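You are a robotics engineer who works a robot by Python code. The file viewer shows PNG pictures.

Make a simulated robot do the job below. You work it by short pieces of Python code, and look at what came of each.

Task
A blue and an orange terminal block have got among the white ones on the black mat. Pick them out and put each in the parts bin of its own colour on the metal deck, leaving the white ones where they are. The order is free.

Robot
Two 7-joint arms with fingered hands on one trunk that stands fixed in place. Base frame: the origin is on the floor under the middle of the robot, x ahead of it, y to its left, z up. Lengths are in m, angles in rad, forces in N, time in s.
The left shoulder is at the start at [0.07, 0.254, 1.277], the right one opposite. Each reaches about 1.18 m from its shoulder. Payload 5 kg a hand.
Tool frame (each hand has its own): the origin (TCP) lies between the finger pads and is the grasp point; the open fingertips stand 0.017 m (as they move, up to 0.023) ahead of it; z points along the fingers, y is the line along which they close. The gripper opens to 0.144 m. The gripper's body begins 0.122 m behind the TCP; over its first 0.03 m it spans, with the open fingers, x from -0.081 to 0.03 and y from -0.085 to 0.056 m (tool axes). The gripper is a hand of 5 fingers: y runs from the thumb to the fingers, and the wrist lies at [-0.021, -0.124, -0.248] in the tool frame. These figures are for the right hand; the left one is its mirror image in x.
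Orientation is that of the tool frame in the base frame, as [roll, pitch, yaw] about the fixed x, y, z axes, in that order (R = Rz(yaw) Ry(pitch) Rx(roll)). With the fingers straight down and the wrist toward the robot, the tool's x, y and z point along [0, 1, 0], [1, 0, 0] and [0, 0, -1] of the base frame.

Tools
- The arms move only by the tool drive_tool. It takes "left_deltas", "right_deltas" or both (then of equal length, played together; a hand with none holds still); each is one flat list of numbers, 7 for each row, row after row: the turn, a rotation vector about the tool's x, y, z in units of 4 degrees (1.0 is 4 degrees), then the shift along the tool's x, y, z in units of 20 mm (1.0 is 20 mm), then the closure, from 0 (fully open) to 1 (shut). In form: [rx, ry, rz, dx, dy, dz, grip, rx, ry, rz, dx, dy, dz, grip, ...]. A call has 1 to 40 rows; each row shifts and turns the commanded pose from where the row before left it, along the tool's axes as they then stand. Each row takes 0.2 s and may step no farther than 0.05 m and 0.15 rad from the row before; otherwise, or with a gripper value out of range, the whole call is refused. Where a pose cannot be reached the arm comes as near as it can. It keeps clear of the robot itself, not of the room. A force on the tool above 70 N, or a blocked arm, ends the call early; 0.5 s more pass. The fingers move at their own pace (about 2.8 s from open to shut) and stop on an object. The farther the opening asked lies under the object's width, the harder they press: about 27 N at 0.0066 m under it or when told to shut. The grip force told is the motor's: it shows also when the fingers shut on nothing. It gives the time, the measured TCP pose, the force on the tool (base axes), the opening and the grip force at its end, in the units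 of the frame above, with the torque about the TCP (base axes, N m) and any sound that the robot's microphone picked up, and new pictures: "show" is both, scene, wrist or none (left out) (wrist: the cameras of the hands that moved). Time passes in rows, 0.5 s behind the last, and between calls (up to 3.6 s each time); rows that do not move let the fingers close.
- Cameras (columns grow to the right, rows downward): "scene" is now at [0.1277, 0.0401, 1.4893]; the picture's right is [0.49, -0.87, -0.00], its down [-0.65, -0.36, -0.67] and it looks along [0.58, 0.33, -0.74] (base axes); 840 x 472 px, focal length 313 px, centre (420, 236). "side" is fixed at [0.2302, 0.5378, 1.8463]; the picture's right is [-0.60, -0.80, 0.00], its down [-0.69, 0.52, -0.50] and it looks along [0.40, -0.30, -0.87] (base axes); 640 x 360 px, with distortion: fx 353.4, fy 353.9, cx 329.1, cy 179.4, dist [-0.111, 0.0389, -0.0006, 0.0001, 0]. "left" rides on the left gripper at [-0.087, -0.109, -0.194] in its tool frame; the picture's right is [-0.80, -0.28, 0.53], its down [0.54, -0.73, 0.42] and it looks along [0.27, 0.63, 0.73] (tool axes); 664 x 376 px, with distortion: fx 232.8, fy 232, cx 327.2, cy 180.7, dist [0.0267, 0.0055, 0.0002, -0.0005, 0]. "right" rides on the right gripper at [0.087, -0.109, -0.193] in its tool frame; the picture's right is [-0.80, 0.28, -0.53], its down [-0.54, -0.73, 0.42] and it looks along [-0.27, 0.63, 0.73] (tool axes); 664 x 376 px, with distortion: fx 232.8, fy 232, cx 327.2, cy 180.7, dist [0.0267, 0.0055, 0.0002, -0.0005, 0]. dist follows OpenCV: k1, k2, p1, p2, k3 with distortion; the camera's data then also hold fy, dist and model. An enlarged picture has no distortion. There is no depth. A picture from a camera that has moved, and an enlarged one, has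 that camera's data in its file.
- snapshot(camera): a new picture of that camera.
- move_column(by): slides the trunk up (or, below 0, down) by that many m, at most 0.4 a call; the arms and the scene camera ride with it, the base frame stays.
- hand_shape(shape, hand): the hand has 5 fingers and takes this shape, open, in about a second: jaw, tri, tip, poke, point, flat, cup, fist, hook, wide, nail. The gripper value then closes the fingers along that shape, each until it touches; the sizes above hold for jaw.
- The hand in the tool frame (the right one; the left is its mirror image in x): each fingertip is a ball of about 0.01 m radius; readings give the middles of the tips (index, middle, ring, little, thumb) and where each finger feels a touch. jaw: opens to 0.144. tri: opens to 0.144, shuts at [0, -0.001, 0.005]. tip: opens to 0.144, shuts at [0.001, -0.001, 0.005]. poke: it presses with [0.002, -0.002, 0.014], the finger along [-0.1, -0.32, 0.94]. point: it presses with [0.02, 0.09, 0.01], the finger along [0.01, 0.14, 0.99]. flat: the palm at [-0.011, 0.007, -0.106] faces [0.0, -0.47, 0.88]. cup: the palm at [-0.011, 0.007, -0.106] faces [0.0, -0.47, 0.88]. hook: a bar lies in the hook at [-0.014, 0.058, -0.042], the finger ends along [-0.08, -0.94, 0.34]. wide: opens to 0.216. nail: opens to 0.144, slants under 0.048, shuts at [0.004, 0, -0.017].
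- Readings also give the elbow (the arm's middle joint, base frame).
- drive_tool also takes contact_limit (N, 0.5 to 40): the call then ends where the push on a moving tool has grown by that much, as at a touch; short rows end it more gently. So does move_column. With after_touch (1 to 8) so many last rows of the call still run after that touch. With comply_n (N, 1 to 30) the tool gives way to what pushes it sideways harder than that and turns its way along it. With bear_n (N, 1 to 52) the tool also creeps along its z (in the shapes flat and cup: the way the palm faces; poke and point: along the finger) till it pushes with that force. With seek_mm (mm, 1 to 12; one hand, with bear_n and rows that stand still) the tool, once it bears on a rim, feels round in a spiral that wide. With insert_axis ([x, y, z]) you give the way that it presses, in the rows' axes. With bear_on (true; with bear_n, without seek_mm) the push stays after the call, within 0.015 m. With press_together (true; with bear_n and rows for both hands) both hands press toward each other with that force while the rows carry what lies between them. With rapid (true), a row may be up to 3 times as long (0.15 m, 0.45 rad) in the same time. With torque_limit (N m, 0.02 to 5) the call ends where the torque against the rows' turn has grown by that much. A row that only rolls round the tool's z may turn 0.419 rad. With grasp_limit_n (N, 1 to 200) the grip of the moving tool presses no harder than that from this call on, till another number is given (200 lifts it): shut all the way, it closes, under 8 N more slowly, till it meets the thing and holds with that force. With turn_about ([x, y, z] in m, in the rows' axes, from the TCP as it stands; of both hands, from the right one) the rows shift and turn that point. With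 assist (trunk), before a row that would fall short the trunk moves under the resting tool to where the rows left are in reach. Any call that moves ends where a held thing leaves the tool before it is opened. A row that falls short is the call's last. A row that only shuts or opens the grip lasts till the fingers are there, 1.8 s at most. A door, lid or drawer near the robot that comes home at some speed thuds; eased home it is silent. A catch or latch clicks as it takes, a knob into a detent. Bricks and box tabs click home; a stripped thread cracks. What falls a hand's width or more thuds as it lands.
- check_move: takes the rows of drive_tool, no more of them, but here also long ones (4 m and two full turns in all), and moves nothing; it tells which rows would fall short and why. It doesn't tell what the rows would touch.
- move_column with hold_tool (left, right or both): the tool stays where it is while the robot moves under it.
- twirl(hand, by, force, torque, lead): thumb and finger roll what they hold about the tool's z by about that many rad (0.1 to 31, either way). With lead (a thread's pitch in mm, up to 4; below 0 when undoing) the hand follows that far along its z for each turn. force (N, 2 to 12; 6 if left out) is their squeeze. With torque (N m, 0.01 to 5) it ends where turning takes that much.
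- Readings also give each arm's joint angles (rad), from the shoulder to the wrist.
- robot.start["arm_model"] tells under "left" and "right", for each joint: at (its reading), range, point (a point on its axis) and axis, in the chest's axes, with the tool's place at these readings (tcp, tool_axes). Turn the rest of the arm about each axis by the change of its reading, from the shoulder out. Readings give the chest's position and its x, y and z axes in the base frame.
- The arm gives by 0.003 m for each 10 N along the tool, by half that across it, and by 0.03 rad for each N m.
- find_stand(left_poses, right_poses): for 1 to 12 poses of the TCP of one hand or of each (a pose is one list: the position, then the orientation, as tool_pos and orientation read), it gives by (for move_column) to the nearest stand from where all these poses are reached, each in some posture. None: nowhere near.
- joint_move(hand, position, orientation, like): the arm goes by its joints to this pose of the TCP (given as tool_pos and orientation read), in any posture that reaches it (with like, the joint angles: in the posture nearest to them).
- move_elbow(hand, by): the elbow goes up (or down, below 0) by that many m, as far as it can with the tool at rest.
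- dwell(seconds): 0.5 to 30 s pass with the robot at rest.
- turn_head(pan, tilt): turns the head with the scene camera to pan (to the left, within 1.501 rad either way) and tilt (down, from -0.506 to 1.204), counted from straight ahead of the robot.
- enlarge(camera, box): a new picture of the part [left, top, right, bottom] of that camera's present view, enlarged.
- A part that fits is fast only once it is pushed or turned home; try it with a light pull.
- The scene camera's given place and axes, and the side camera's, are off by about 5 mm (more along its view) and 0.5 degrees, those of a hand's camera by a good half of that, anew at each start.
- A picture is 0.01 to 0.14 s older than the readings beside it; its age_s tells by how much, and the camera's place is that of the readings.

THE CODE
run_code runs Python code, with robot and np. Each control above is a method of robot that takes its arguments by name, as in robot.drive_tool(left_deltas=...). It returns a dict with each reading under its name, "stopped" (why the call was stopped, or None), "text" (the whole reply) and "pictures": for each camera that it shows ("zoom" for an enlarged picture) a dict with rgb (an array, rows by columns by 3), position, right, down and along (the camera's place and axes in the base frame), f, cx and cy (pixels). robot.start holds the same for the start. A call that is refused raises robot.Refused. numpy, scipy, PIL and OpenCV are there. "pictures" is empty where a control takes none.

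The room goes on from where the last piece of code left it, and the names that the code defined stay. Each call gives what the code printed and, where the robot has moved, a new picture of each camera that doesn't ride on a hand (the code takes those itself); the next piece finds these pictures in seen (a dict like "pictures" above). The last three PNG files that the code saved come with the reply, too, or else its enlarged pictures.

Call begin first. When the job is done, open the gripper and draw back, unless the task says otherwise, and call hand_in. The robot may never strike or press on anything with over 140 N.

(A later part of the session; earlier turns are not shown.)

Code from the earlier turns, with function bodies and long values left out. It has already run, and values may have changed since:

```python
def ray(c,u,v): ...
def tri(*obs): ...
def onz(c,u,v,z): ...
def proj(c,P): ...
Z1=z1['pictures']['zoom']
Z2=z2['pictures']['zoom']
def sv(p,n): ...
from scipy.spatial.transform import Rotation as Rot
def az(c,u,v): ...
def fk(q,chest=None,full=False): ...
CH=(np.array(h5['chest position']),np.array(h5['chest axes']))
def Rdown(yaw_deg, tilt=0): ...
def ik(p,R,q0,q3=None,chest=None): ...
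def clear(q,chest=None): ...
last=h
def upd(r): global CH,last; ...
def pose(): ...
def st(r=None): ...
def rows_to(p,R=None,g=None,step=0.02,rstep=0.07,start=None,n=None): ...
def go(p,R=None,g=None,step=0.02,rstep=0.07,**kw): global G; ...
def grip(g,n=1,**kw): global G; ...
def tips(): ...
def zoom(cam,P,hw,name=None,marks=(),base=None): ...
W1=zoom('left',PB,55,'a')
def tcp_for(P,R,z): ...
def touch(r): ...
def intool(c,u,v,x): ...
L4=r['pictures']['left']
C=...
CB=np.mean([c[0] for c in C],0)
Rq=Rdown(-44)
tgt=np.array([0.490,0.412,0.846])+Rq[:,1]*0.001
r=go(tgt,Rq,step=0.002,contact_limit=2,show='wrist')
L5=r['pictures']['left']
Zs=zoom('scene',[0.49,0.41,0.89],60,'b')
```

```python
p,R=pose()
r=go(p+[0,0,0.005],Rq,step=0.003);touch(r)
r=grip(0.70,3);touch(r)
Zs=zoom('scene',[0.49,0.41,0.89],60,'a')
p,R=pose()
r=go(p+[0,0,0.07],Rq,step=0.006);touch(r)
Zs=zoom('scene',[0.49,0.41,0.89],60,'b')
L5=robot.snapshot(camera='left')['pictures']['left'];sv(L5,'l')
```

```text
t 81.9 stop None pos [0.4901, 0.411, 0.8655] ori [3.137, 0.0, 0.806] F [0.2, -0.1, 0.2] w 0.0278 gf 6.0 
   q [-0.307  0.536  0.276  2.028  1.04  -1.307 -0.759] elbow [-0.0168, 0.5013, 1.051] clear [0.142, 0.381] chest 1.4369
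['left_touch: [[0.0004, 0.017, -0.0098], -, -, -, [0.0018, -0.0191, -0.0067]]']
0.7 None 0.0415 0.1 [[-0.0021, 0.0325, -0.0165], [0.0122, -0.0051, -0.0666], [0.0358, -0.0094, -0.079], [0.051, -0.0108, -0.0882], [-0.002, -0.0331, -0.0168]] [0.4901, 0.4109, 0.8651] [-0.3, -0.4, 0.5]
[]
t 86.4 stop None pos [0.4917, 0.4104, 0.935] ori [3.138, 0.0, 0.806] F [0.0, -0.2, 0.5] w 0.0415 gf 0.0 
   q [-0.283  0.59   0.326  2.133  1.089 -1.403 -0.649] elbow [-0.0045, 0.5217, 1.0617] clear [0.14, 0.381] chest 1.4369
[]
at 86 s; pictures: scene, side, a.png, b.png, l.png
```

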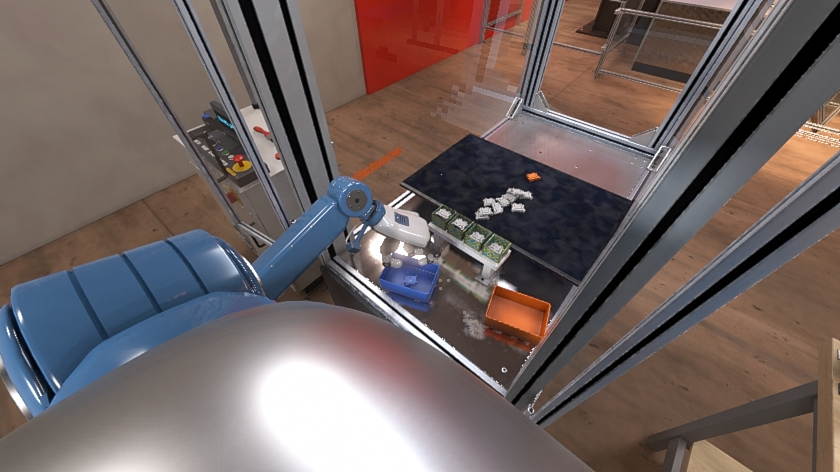

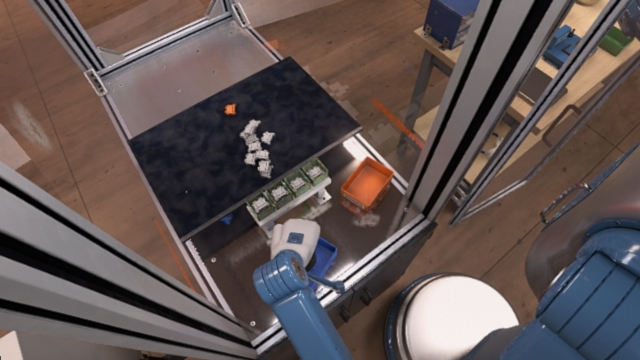

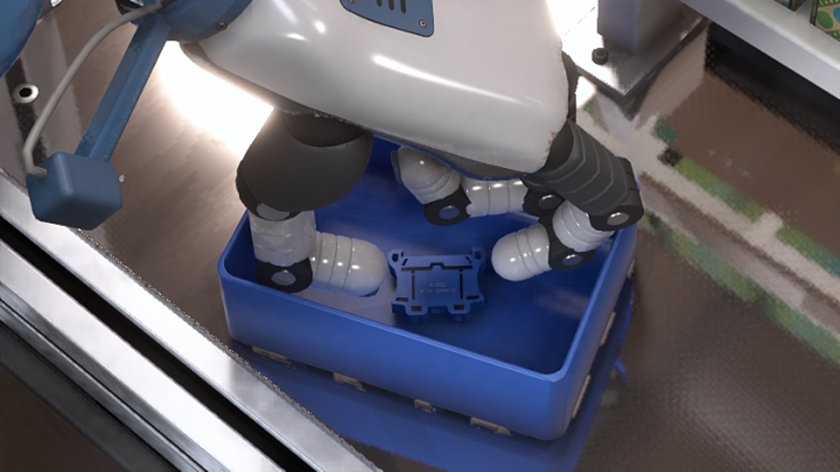

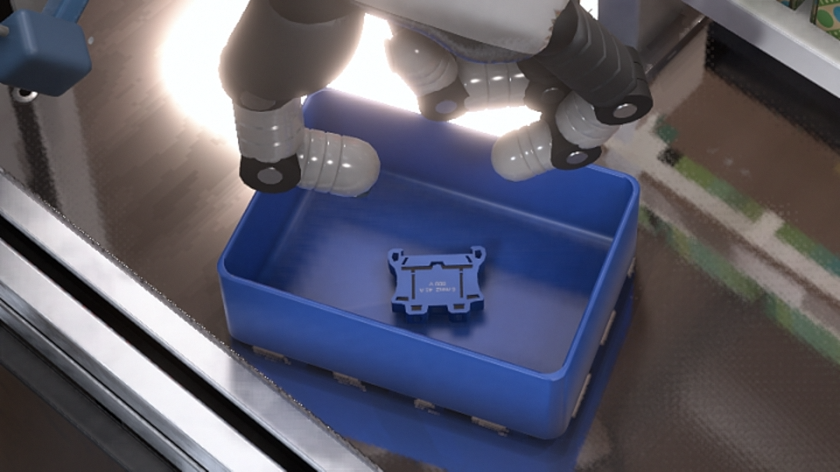

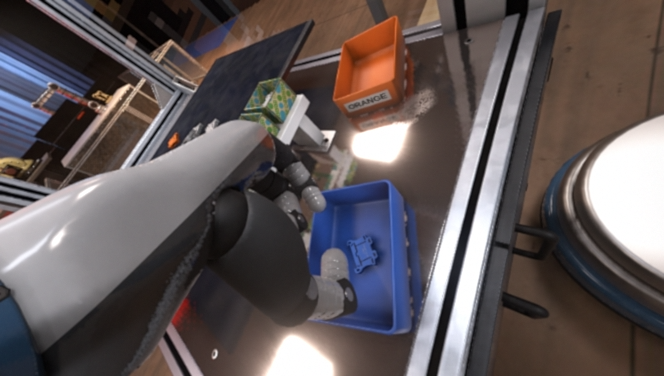

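```python
def ok(): return min(clear(np.array(last['left_joint angles'])))>0.115 and last['left_elbow'][2]>0.99 and not last['stopped']
r=go([0.52,0.40,1.05],Rdown(-35),step=0.012)
if ok(): r=go([0.65,0.36,1.06],Rdown(-30),step=0.015)
if ok(): r=go([0.78,0.34,1.06],Rdown(-30),step=0.015)
if ok(): r=go([0.90,0.33,1.05],Rdown(-30),step=0.015)
h=upd(robot.turn_head(pan=0.4,tilt=0.6))
Ro=Rdown(-30)
for dz in (0,-0.05,-0.1):
    ch=(CH[0]+[0,0,dz],CH[1]);q,e=ik(np.array([1.057,0.322,0.935]),Ro,np.array(last['left_joint angles']),None,ch);print(dz,q,e,fk(q,ch,True)[3])
```

```text
t 88.8 stop None pos [0.5196, 0.4012, 1.0485] ori [-3.134, -0.003, 0.955] F [-0.7, 0.3, -0.2] w 0.0415 gf 0.0 
   q [-0.113  0.654  0.332  2.262  1.059 -1.573 -0.316] elbow [0.0629, 0.5454, 1.0728] clear [0.155, 0.37] chest 1.4371
t 91.2 stop None pos [0.6488, 0.3598, 1.0593] ori [-3.137, 0.002, 1.047] F [-0.7, 0.0, 0.0] w 0.0415 gf 0.0 
   q [ 0.239  0.609  0.044  2.051  0.887 -1.581 -0.183] elbow [0.1957, 0.5233, 1.0771] clear [0.161, 0.363] chest 1.4364
t 93.5 stop None pos [0.7809, 0.3397, 1.0626] ori [-3.138, 0.002, 1.045] F [0.6, -0.2, -0.3] w 0.0415 gf 0.0 
   q [ 0.524  0.522 -0.126  1.721  0.812 -1.525 -0.255] elbow [0.3031, 0.4824, 1.1021] clear [0.177, 0.386] chest 1.4365
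t 95.8 stop None pos [0.9008, 0.3301, 1.0503] ori [3.136, 0.006, 1.053] F [0.0, -0.3, 0.7] w 0.0415 gf 0.0 
   q [ 0.756  0.422 -0.223  1.323  0.764 -1.396 -0.377] elbow [0.3896, 0.4389, 1.1488] clear [0.217, 0.355] chest 1.4357
0 [ 1.2121  0.1718 -0.1739  0.1567  0.7279 -0.8479 -0.8954] 0.025148824451577255 [0.5178 0.3257 1.3057]
-0.05 [ 1.2684  0.1781 -0.206   0.1569  0.7321 -0.9155 -0.8605] 0.015223727252489331 [0.5241 0.3276 1.2808]
-0.1 [ 1.3248  0.1822 -0.2192  0.1576  0.7205 -0.9813 -0.829 ] 0.007563469163257198 [0.5291 0.3289 1.2564]
at 97 s; pictures: scene, side
```

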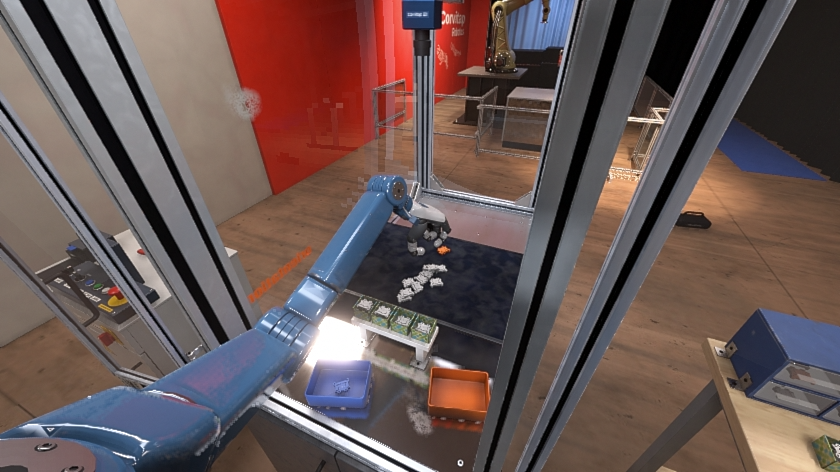

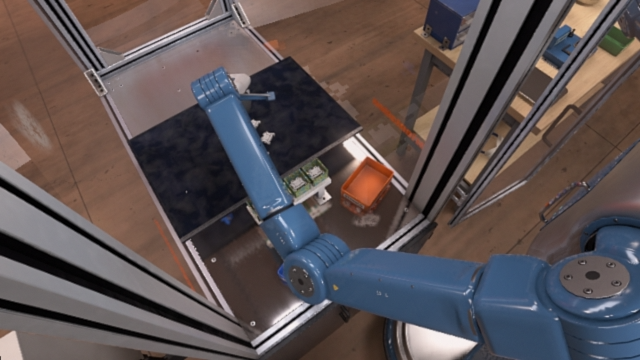

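```python
qn=np.array(last['left_joint angles'])
for cz in (1.28,1.22,1.16):
  for yaw,tilt in ((-30,0),(-22,0),(-30,-5),(-30,5)):
    ch=(np.array([CH[0][0],CH[0][1],cz]),CH[1]);q,e=ik(np.array([1.057,0.322,0.935]),Rdown(yaw,tilt),qn,None,ch);print(cz,yaw,tilt,q.round(2),round(e,4),fk(q,ch,True)[3])
def rpy(R): return [float(a) for a in Rot.from_matrix(R).as_euler('xyz')]
print(robot.find_stand(left_poses=[[1.057,0.322,0.93]+rpy(Ro),[1.057,0.322,0.99]+rpy(Ro)])['text'])
PO=np.array([1.055,0.323,0.947])
V1=zoom('left',PO,45,'a')
sv(robot.snapshot(camera='right')['pictures']['right'],'r')
```

```text
1.28 -30 0 [ 1.39  0.19 -0.25  0.16  0.73 -1.05 -0.79] 0.0016 [0.5329 0.3302 1.2286]
1.28 -22 0 [ 1.25  0.22 -0.31  0.46  0.66 -1.11 -0.51] 0.0 [0.5187 0.3455 1.167 ]
1.28 -30 -5 [ 1.22  0.25 -0.24  0.49  0.77 -1.11 -0.71] 0.0 [0.5123 0.3572 1.1531]
1.28 -30 5 [ 1.4   0.17 -0.24  0.16  0.64 -1.09 -0.74] 0.0137 [0.5348 0.3225 1.2345]
1.22 -30 0 [ 1.39  0.21 -0.28  0.3   0.72 -1.17 -0.71] 0.0001 [0.5313 0.3401 1.1699]
1.22 -22 0 [ 1.29  0.24 -0.31  0.52  0.65 -1.2  -0.47] 0.0 [0.5218 0.351  1.1253]
1.22 -30 -5 [ 1.25  0.26 -0.25  0.56  0.76 -1.19 -0.65] 0.0 [0.5155 0.3629 1.1104]
1.22 -30 5 [ 1.47  0.17 -0.27  0.16  0.64 -1.16 -0.72] 0.0108 [0.5368 0.323  1.2055]
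1.16 -30 0 [ 1.45  0.21 -0.29  0.32  0.71 -1.23 -0.67] 0.0001 [0.5333 0.3414 1.1381]
1.16 -22 0 [ 1.36  0.24 -0.32  0.53  0.65 -1.26 -0.44] 0.0 [0.5269 0.352  1.0951]
1.16 -30 -5 [ 1.32  0.26 -0.26  0.57  0.75 -1.26 -0.62] 0.0 [0.5212 0.3647 1.0784]
1.16 -30 5 [ 1.53  0.17 -0.27  0.16  0.63 -1.22 -0.69] 0.0108 [0.5367 0.3231 1.1763]
by: None
at 97 s; pictures: scene, side, a.png, r.png
```

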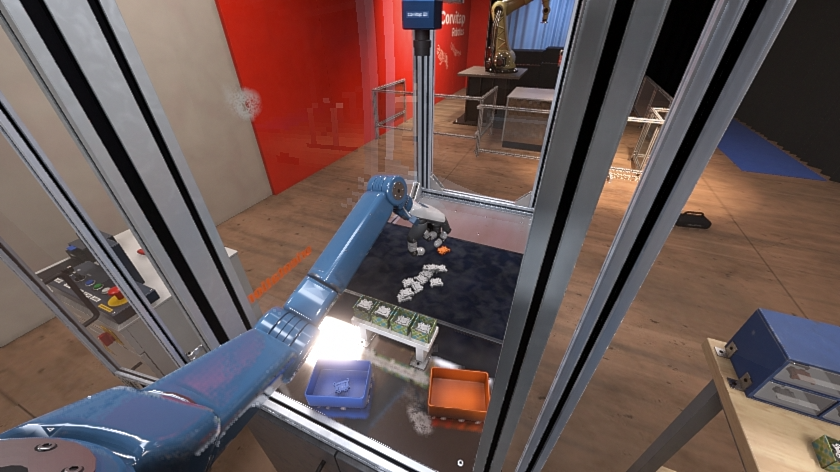

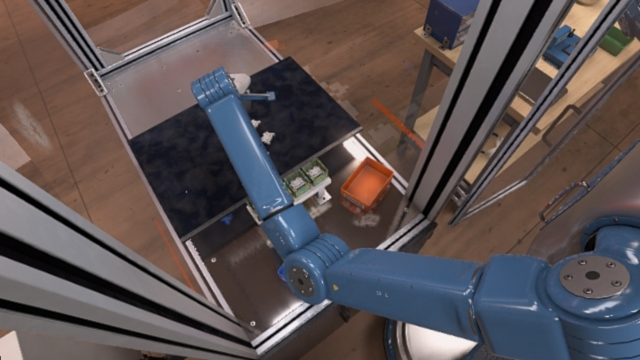

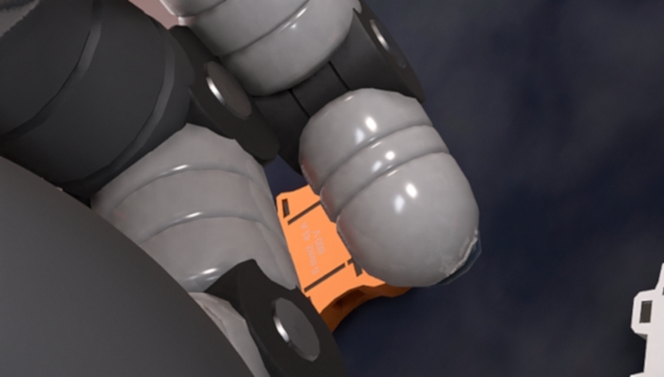

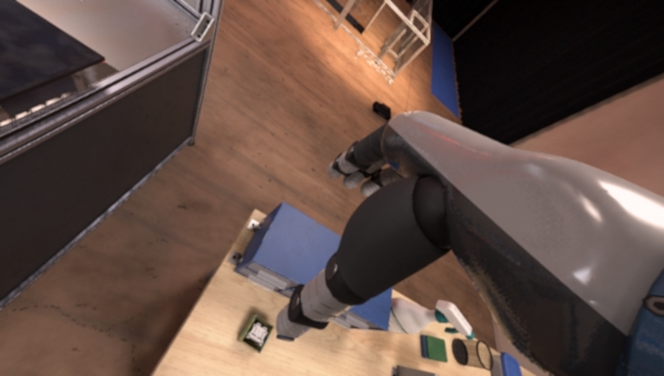

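```python
def Rl(yaw,tilt,roll): return Rdown(yaw,tilt)@Rot.from_euler('y',roll,degrees=True).as_matrix()
r=upd(robot.move_column(by=-0.16,hold_tool='left'));st()
qn=np.array(last['left_joint angles'])
for a in ((-27,-2,0),(-27,-2,5),(-27,-2,8),(-25,-2,5),(-25,-3,6)):
    R_=Rl(*a)
    q,e=ik(np.array([1.057,0.322,0.935]),R_,qn);print(a,q.round(2),round(e,4),fk(q,full=True)[[3,5]].round(3).tolist())
    print('   ',robot.check_move(left_deltas=rows_to([1.057,0.322,0.935],R_))['text'].split('\n')[0])
```

```text
t 100.0 stop None pos [0.9009, 0.3303, 1.0517] ori [3.131, 0.003, 1.055] F [-0.3, 0.0, -0.1] w 0.0415 gf 0.0 
   q [ 0.948  0.435 -0.216  1.372  0.787 -1.614 -0.295] elbow [0.4395, 0.4464, 1.057] clear [0.211, 0.348] chest 1.2784
(-27, -2, 0) [ 1.25  0.23 -0.28  0.45  0.73 -1.11 -0.63] 0.0 [[0.518, 0.351, 1.164], [0.948, 0.401, 1.179]]
    every row is in reach
(-27, -2, 5) [ 1.18  0.25 -0.32  0.61  0.67 -1.12 -0.56] 0.0 [[0.508, 0.357, 1.135], [0.938, 0.382, 1.18]]
    every row is in reach
(-27, -2, 8) [ 1.15  0.25 -0.35  0.68  0.63 -1.11 -0.53] 0.0 [[0.503, 0.36, 1.122], [0.932, 0.37, 1.179]]
    every row is in reach
(-25, -2, 5) [ 1.17  0.25 -0.33  0.63  0.65 -1.11 -0.51] 0.0 [[0.506, 0.358, 1.13], [0.936, 0.378, 1.18]]
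    every row is in reach
(-25, -3, 6) [ 1.14  0.26 -0.33  0.68  0.64 -1.11 -0.5 ] 0.0 [[0.501, 0.361, 1.119], [0.931, 0.376, 1.177]]
    every row is in reach
at 100 s; pictures: scene, side
```

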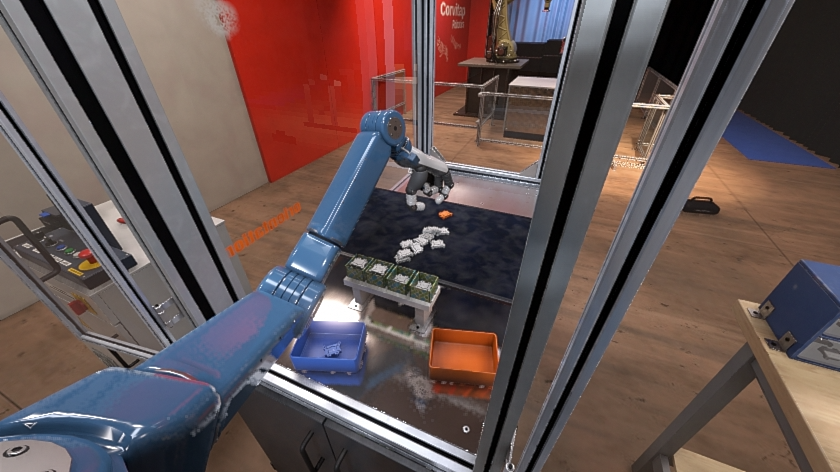

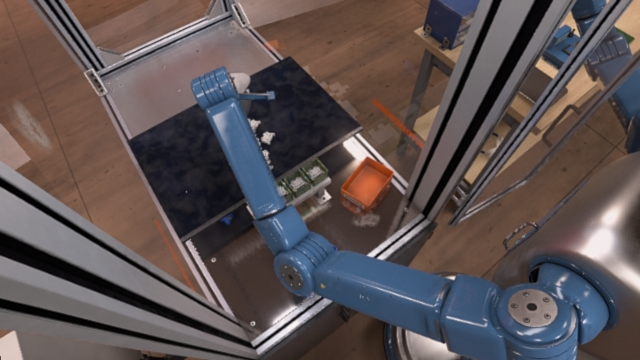

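```python
Ro=Rl(-28,-2,4)
G=0.65
r=go(tcp_for([1.053,0.322],Ro,1.01),Ro,step=0.012)
V1=zoom('left',PO,55,'a')
r=go(tcp_for([1.053,0.322],Ro,0.97),Ro,step=0.006)
T=tips();print(T[[0,4]])
V2=zoom('left',PO,55,'b')
Zs=zoom('scene',PO+[0,0,0.02],35,'c',marks=[T[0],T[4]])
```

```text
t 104.0 stop None pos [1.0551, 0.325, 1.0085] ori [3.107, -0.074, 1.08] F [0.5, -0.6, -1.3] w 0.0505 gf 0.1 
   q [ 1.239  0.269 -0.312  0.67   0.682 -1.237 -0.546] elbow [0.5094, 0.3716, 1.1642] clear [0.291, 0.296] chest 1.2791
t 105.9 stop None pos [1.0552, 0.3234, 0.9709] ori [3.11, -0.072, 1.079] F [-0.8, 0.4, 0.2] w 0.0505 gf 0.1 
   q [ 1.197  0.265 -0.309  0.665  0.682 -1.196 -0.562] elbow [0.504, 0.3654, 1.1453] clear [0.292, 0.295] chest 1.2791
[[1.0858 0.3047 0.9855]
 [1.0217 0.3387 0.9845]]
at 106 s; pictures: scene, side, a.png, b.png, c.png
```

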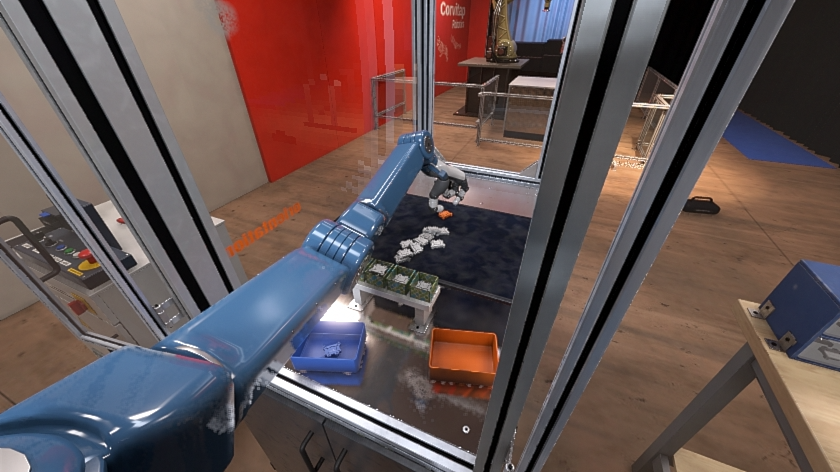

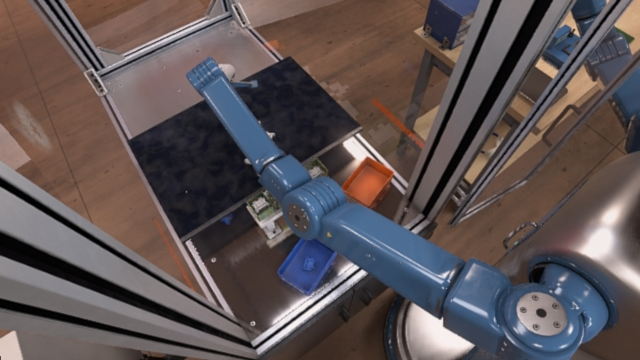

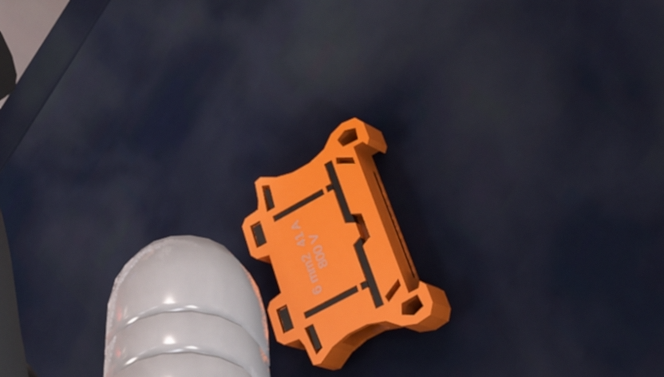

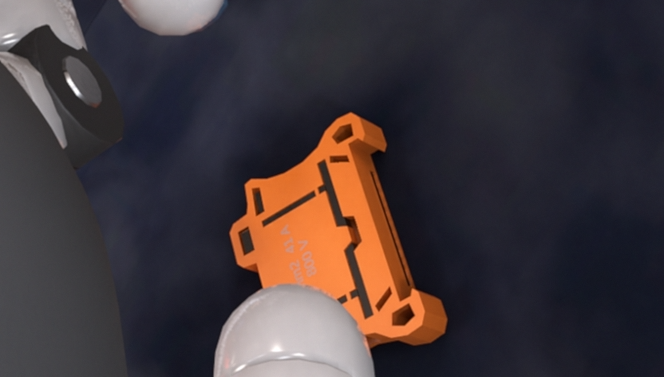

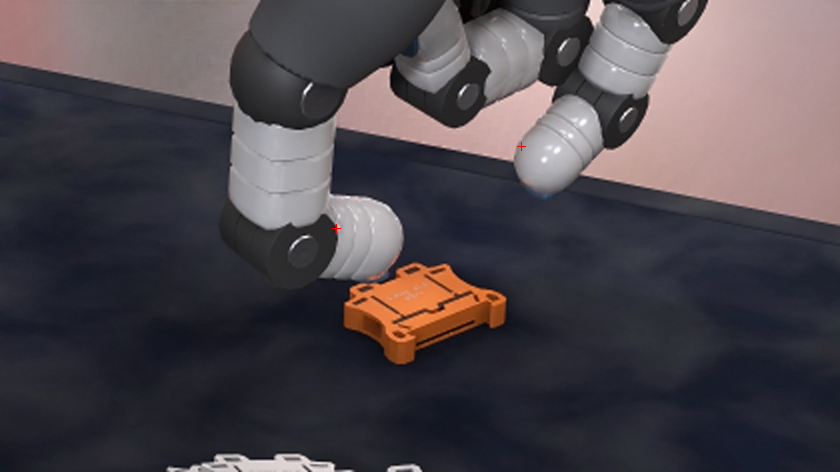

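```python
for a,b in [((349,135),(343,132)),((412,304),(403,315)),((258,233),(245,239))]: print(tri((V1,*a),(V2,*b)))
zt=0.949
X=np.array([onz(V1,u,v,zt) for u,v in [(256,181),(352,118),(420,322),(316,364),(300,170),(362,326)]]);print(X,X[:4].mean(0),X[4:].mean(0),np.linalg.norm(X[4]-X[5]),np.degrees(np.arctan2(*(X[0]-X[3])[1::-1])))
print('blue was',np.mean([onz(W1,u,v,zt) for u,v in [(288,163),(360,310)]],0))
cen=X[4:].mean(0)+Ro@np.array([-0.001,0.005,0]);print(cen)
r=go(tcp_for(cen,Ro,0.949),Ro,step=0.004,contact_limit=3);touch(r)
T=tips();print(T[[0,4]])
V2=zoom('left',PO+[0,0,0.005],70,'b')
Zs=zoom('scene',PO+[0,0,0.01],35,'c')
```

```text
(array([1.0534, 0.312 , 0.9569]), [0.0004, 0.0004])
(array([1.0248, 0.3292, 0.9563]), [0.0004, 0.0004])
(array([1.0588, 0.3376, 0.9569]), [0.0003, 0.0003])
[[1.071  0.3312 0.949 ]
 [1.0599 0.3093 0.949 ]
 [1.0255 0.3317 0.949 ]
 [1.0383 0.3503 0.949 ]
 [1.0636 0.3238 0.949 ]
 [1.0346 0.3392 0.949 ]] [1.0487 0.3306 0.949 ] [1.0491 0.3315 0.949 ] 0.03283534680797522 -30.289109149826327
blue was [0.7961 0.525  0.949 ]
[1.053  0.3283 0.9491]
t 107.6 stop None pos [1.0532, 0.3288, 0.9483] ori [3.102, -0.069, 1.087] F [0.2, -0.7, -0.7] w 0.0505 gf 0.1 
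   q [ 1.173  0.267 -0.3    0.654  0.688 -1.164 -0.572] elbow [0.5033, 0.3688, 1.1354] clear [0.29, 0.297] chest 1.2791
[]
[[1.0839 0.3104 0.9632]
 [1.0195 0.3439 0.9616]]
at 108 s; pictures: scene, side, b.png, c.png
```

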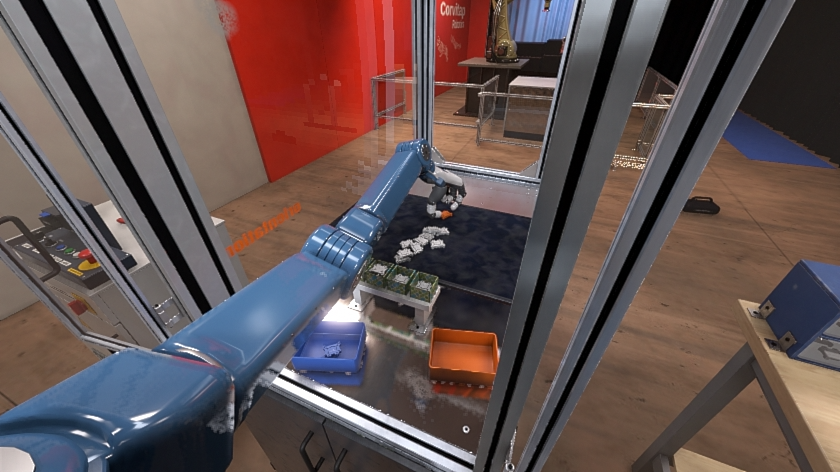

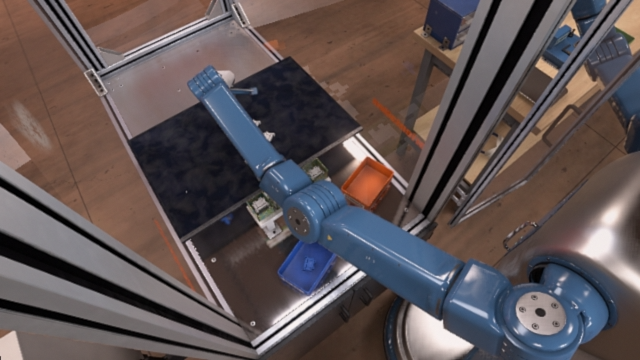

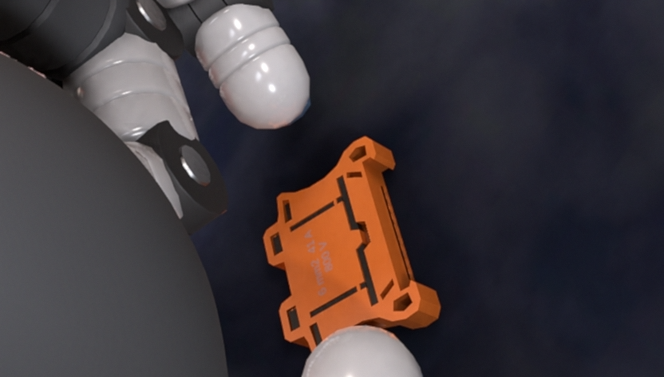

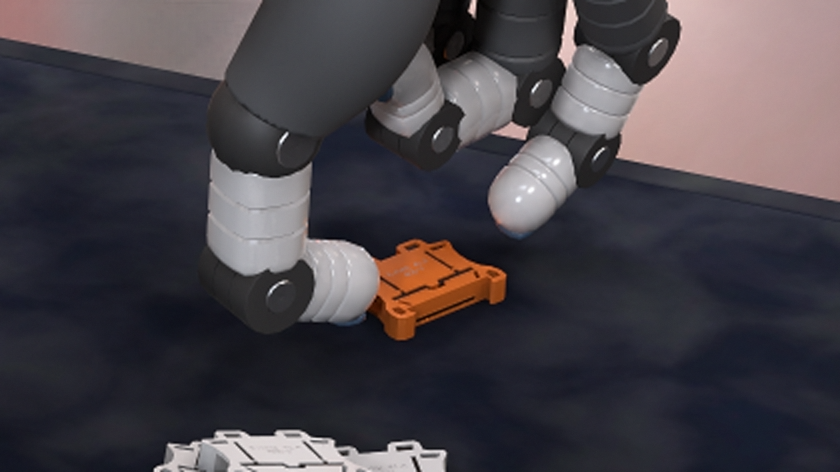

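```python
cen2=cen+Ro@np.array([-0.0005,-0.001,0])
r=go(tcp_for(cen2,Ro,0.925),Ro,step=0.002,contact_limit=2.5);touch(r)
T=tips();print(T[[0,4]])
V2=zoom('left',PO,70,'b')
Zs=zoom('scene',PO+[0,0,0.01],35,'c')
```

```text
t 109.4 stop stopped in row 7 (left hand): the force on the tool changed by as much as was asked; the commanded pose now lies on the row's line, as far along as the tool got pos [1.0541, 0.3311, 0.939] ori [3.101, -0.069, 1.09] F [-0.4, 0.4, 1.4] w 0.0504 gf 0.1 
   q [ 1.169  0.267 -0.297  0.641  0.689 -1.15  -0.583] elbow [0.4997, 0.3675, 1.1338] clear [0.29, 0.297] chest 1.2791
['left_touch: [-, -, -, -, [-0.0088, -0.0295, -0.0043]]']
[[1.0848 0.3128 0.954 ]
 [1.02   0.3456 0.953 ]]
at 109 s; pictures: scene, side, b.png, c.png
```

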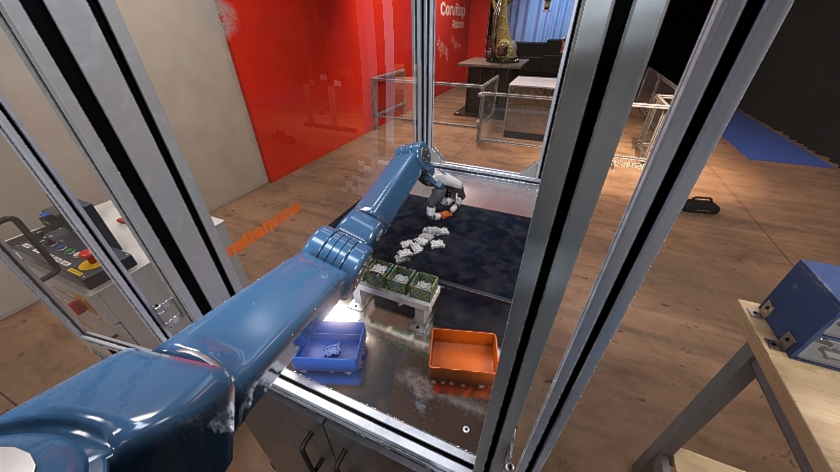

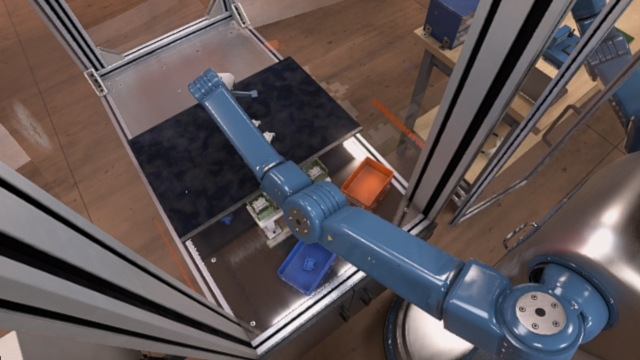

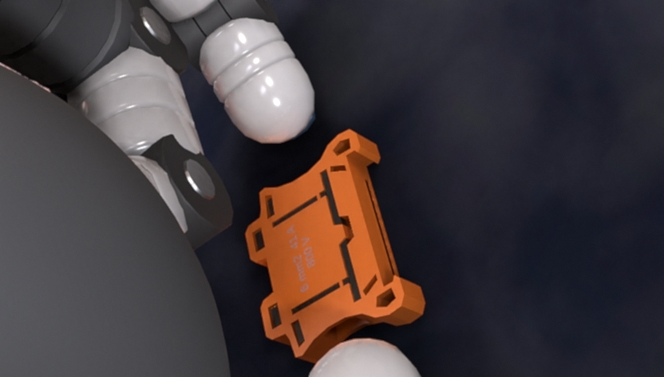

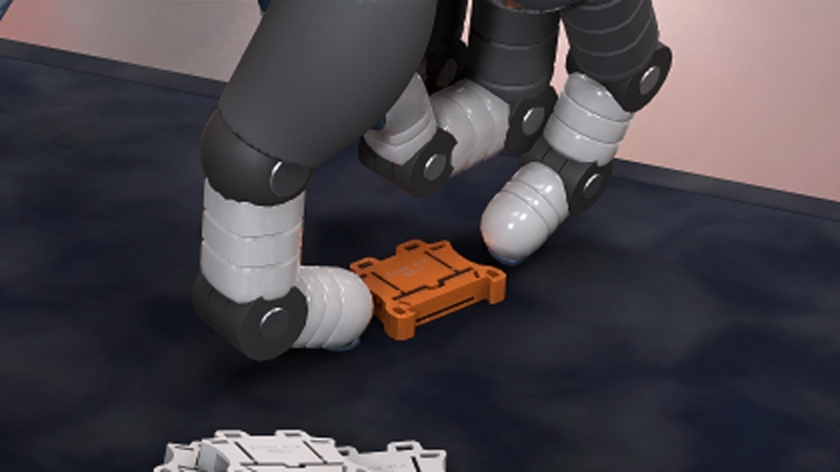

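```python
r=grip(0.69,2)
r=grip(0.69,6,bear_n=3);touch(r)
V2=zoom('left',PO,70,'a')
r=grip(1.0,8,bear_n=3,grasp_limit_n=6);touch(r)
p,R=pose()
r=go(p+[0,0,0.03],Ro,step=0.005);touch(r)
r=upd(robot.dwell(seconds=2));st();touch(r)
p,R=pose()
V2=zoom('left',p+[0,0,0.01],70,'b')
Zs=zoom('scene',PO+[0,0,0.02],35,'c')
```

```text
0.69 None 0.0431 0.0 [[-0.0016, 0.0319, -0.0164], [0.0122, -0.0051, -0.0666], [0.035, -0.0103, -0.0779], [0.0509, -0.012, -0.0871], [-0.0022, -0.034, -0.0186]] [1.0531, 0.3313, 0.9386] [1.8, 0.3, -0.4]
0.69 None 0.0436 0.1 [[-0.0016, 0.0319, -0.0164], [0.0122, -0.0051, -0.0666], [0.035, -0.0103, -0.0779], [0.0509, -0.012, -0.0871], [-0.0022, -0.034, -0.0186]] [1.0538, 0.3309, 0.9354] [-0.1, 1.0, 4.0]
['left_touch: [-, -, -, -, [-0.0048, -0.0315, -0.0068]]']
1.0 None 0.0303 6.0 [[-0.0031, 0.0252, -0.016], [0.0124, -0.0035, -0.0835], [0.0354, -0.008, -0.0917], [0.052, -0.0078, -0.1004], [-0.0037, -0.0283, -0.0184]] [1.0535, 0.3313, 0.9354] [-0.2, 0.5, 2.6]
['left_touch: [[-0.0055, 0.0177, -0.0114], -, -, -, [-0.0077, -0.0208, -0.0086]]']
t 116.1 stop None pos [1.0544, 0.3312, 0.9654] ori [3.106, -0.068, 1.088] F [0.0, 0.6, -0.5] w 0.0278 gf 3.4 
   q [ 1.196  0.269 -0.298  0.651  0.682 -1.185 -0.571] elbow [0.4999, 0.3682, 1.1461] clear [0.288, 0.299] chest 1.2782
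['left_touch: [[0.0017, 0.0167, -0.0069], -, -, -, [0.0012, -0.019, -0.0067]]']
t 118.1 stop None pos [1.0544, 0.3312, 0.9651] ori [3.106, -0.068, 1.088] F [0.5, -0.1, 0.2] w 0.0278 gf 3.0 
   q [ 1.194  0.269 -0.298  0.651  0.682 -1.185 -0.571] elbow [0.4999, 0.3682, 1.1461] clear [0.287, 0.299] chest 1.2782
['left_touch: [[0.0013, 0.0174, -0.0069], -, -, -, [0.0019, -0.0193, -0.0066]]']
at 118 s; pictures: scene, side, a.png, b.png, c.png
```

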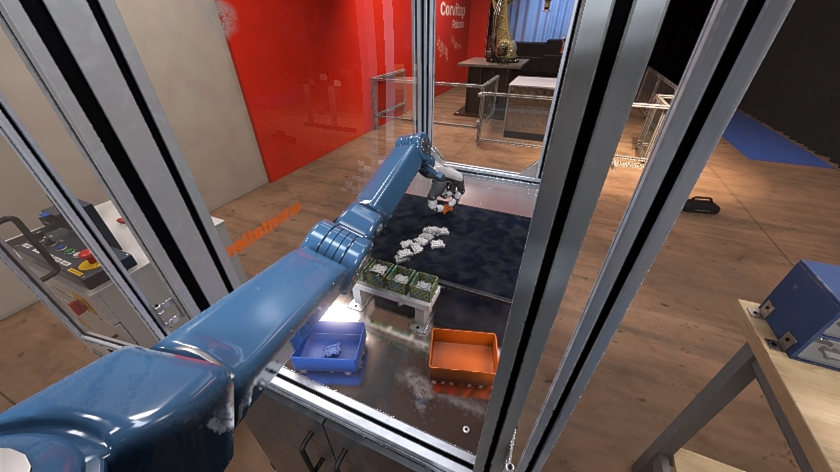

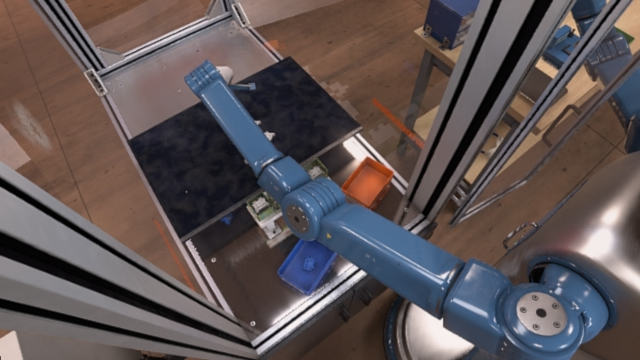

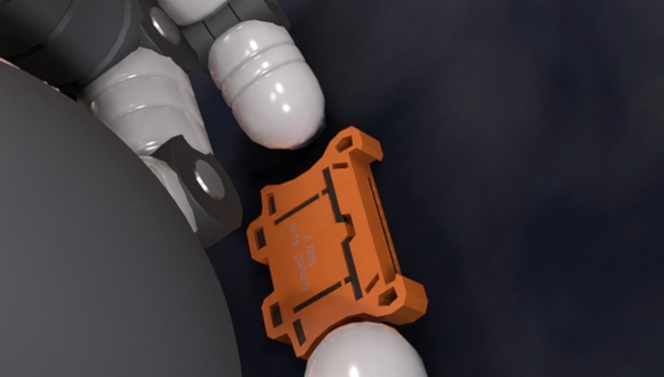

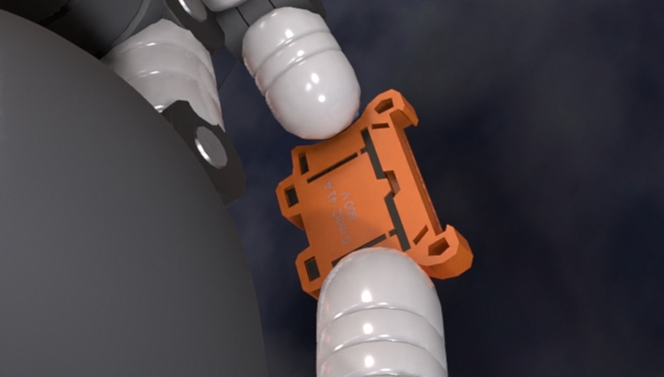

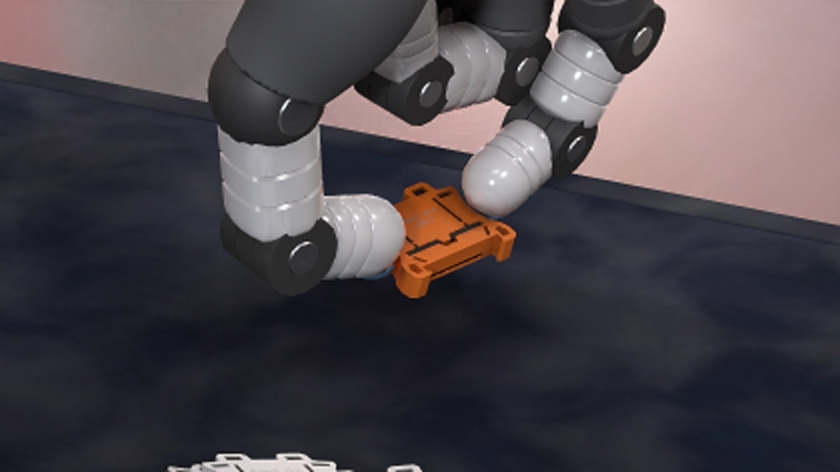

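```python
r=go([1.03,0.25,0.975],Ro,step=0.005);touch(r)
p,R=pose();V2=zoom('left',p+[0,0,0.01],70,'a')
r=go([0.96,0.17,0.985],Rl(-30,0,0),step=0.006,rstep=0.02);touch(r)
p,R=pose();V2=zoom('left',p+[0,0,0.01],70,'b')
Zs=zoom('scene',p+[0,0,0.01],35,'c')
```

```text
t 122.2 stop None pos [1.0285, 0.2502, 0.9738] ori [3.107, -0.07, 1.08] F [0.8, -0.4, 0.5] w 0.0278 gf 3.2 
   q [ 1.094  0.232 -0.33   0.906  0.62  -1.272 -0.394] elbow [0.4908, 0.3493, 1.0994] clear [0.306, 0.29] chest 1.2782
['left_touch: [[0.0017, 0.0171, -0.0068], -, -, -, [0.0017, -0.0189, -0.0066]]']
t 126.7 stop None pos [0.9613, 0.1698, 0.9857] ori [-3.141, 0.0, 1.05] F [0.0, 0.3, -0.1] w 0.0278 gf 2.8 
   q [ 0.993  0.206 -0.342  1.178  0.614 -1.45  -0.229] elbow [0.4712, 0.3358, 1.0543] clear [0.319, 0.284] chest 1.2797
['left_touch: [[0.0009, 0.017, -0.0071], -, -, -, [0.0027, -0.0198, -0.0077]]']
at 127 s; pictures: scene, side, a.png, b.png, c.png
```

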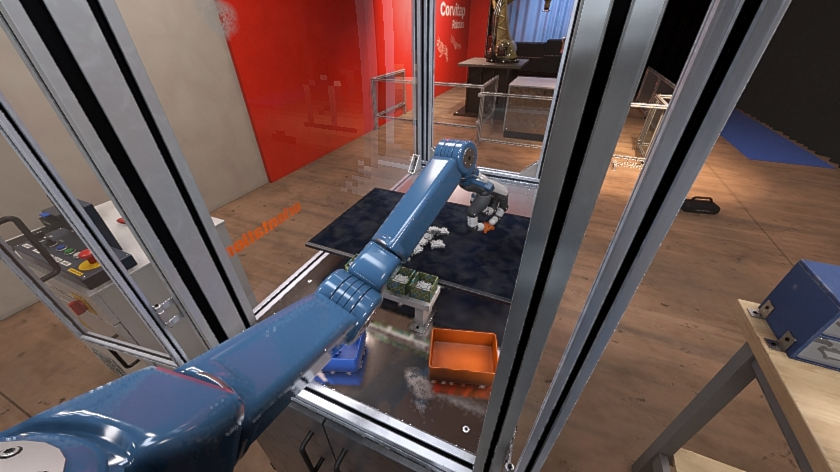

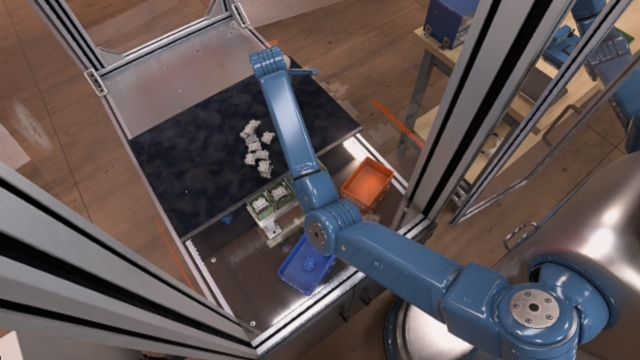

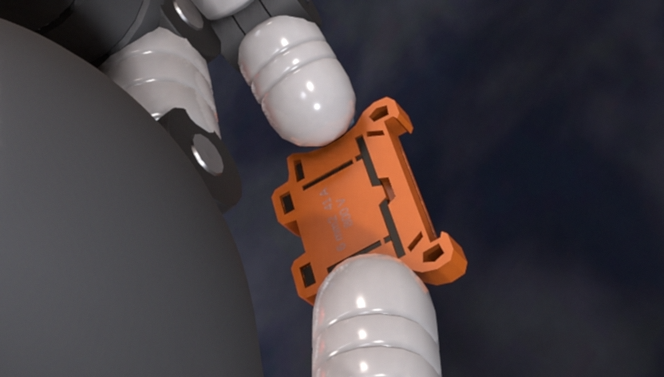

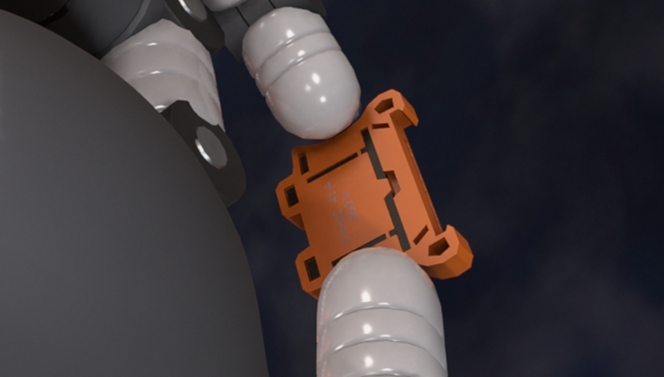

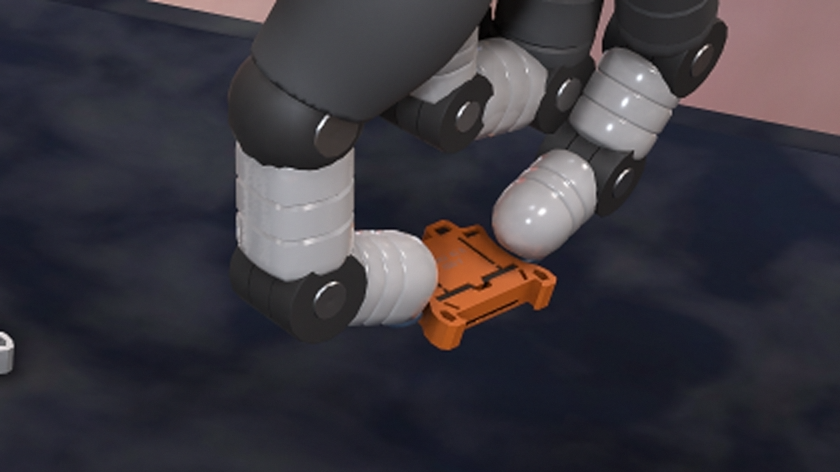

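```python
print('shelf end',tri((Z1,443,239),(Z2,404,176)),onz(Z1,443,239,0.93),onz(Z1,419,275,0.93))
def held(): return last['left_grip_width']>0.022 and last['left_gripper_force']>1.5
r=upd(robot.move_column(by=0.08,hold_tool='left'));st()
if ok() and held(): r=go([0.86,0.14,1.0],Rdown(-38),step=0.006,rstep=0.02)
if ok() and held(): r=upd(robot.move_column(by=0.08,hold_tool='left'));st()
if ok() and held(): r=go([0.76,0.12,1.01],Rdown(-46),step=0.006,rstep=0.02,show='wrist');touch(r);L6=r['pictures']['left'];sv(L6,'l')
h=upd(robot.turn_head(pan=0.3,tilt=0.8))
```

```text
shelf end (array([0.6499, 0.2144, 0.9746]), [0.023, 0.023]) [0.7245 0.219  0.93  ] [0.6509 0.2194 0.93  ]
t 128.6 stop None pos [0.9606, 0.1696, 0.984] ori [-3.141, 0.0, 1.048] F [0.1, 0.8, 0.1] w 0.0278 gf 2.7 
   q [ 0.911  0.204 -0.358  1.14   0.607 -1.333 -0.26 ] elbow [0.4545, 0.3357, 1.1049] clear [0.321, 0.285] chest 1.3592
t 132.6 stop None pos [0.8604, 0.1389, 1.0008] ori [-3.138, -0.006, 0.911] F [-1.0, 0.6, 0.9] w 0.0278 gf 3.3 
   q [ 0.768  0.283 -0.389  1.506  0.693 -1.482 -0.211] elbow [0.4067, 0.3736, 1.054] clear [0.285, 0.297] chest 1.3597
t 134.6 stop None pos [0.8608, 0.139, 1.001] ori [-3.136, -0.004, 0.911] F [-0.4, -0.2, 0.1] w 0.0278 gf 3.1 
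   q [ 0.691  0.281 -0.407  1.445  0.675 -1.36  -0.26 ] elbow [0.3854, 0.3691, 1.1103] clear [0.288, 0.291] chest 1.4361
t 138.7 stop None pos [0.7599, 0.1204, 1.0112] ori [-3.14, 0.002, 0.766] F [0.6, 0.1, 0.5] w 0.0278 gf 2.5 
   q [ 0.555  0.351 -0.41   1.731  0.757 -1.456 -0.258] elbow [0.3297, 0.4012, 1.0763] clear [0.261, 0.267] chest 1.438
['left_touch: [[0.0025, 0.0172, -0.007], -, -, -, [0.0023, -0.0196, -0.007]]']
at 140 s; pictures: scene, side, l.png
```

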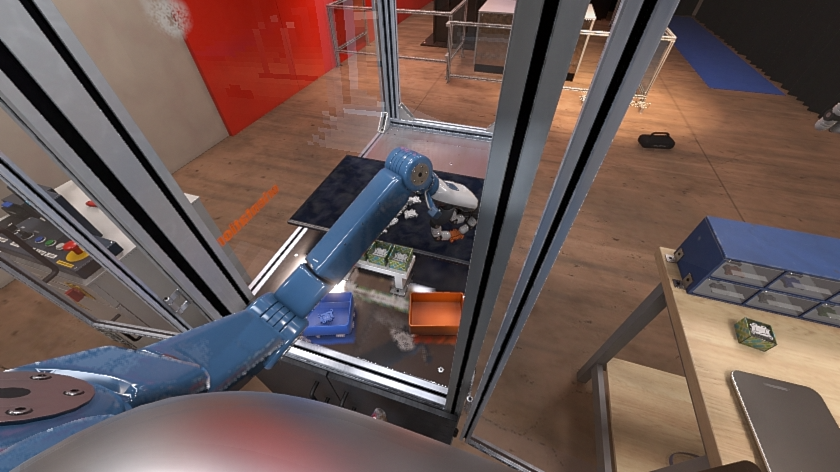

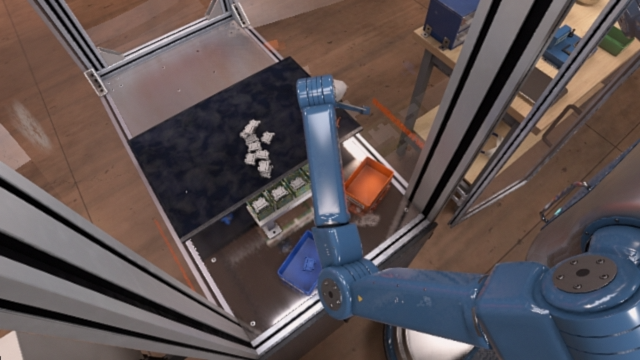

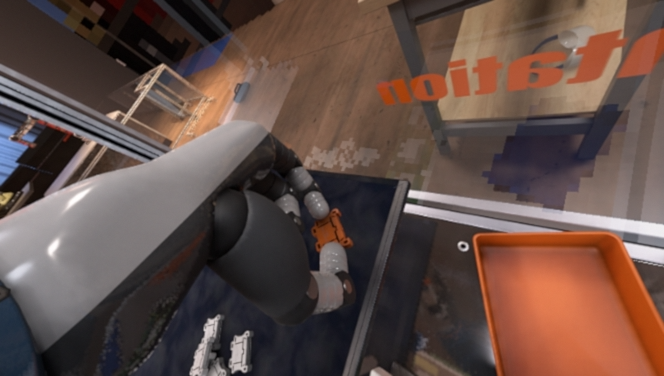

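```python
r=go([0.66,0.118,1.01],Rdown(-47),step=0.006,show='wrist');touch(r);L7=r['pictures']['left'];sv(L7,'a')
if ok() and held(): r=go([0.59,0.116,0.98],Rdown(-47),step=0.006,show='wrist');touch(r);L8=r['pictures']['left'];sv(L8,'l')
h=upd(robot.turn_head(pan=0.6,tilt=0.8))
Zs=zoom('scene',[0.59,0.114,0.93],90,'b')
```

```text
t 143.7 stop None pos [0.6607, 0.1187, 1.0074] ori [3.141, -0.002, 0.752] F [-1.1, 0.2, -0.5] w 0.0278 gf 3.2 
   q [ 0.387  0.412 -0.394  2.004  0.737 -1.504 -0.171] elbow [0.2653, 0.4266, 1.0495] clear [0.26, 0.188] chest 1.4395
['left_touch: [[0.0018, 0.0174, -0.0074], -, -, -, [0.0029, -0.019, -0.0069]]']
t 146.9 stop None pos [0.5894, 0.1173, 0.9799] ori [3.141, -0.002, 0.752] F [-0.5, 0.1, 0.3] w 0.0278 gf 2.7 
   q [ 0.232  0.45  -0.393  2.149  0.688 -1.475 -0.134] elbow [0.2004, 0.4464, 1.0315] clear [0.277, 0.13] chest 1.4393
['left_touch: [[0.0033, 0.0169, -0.0068], -, -, -, [0.0021, -0.0197, -0.0076]]']
at 148 s; pictures: scene, side, a.png, l.png, b.png
```

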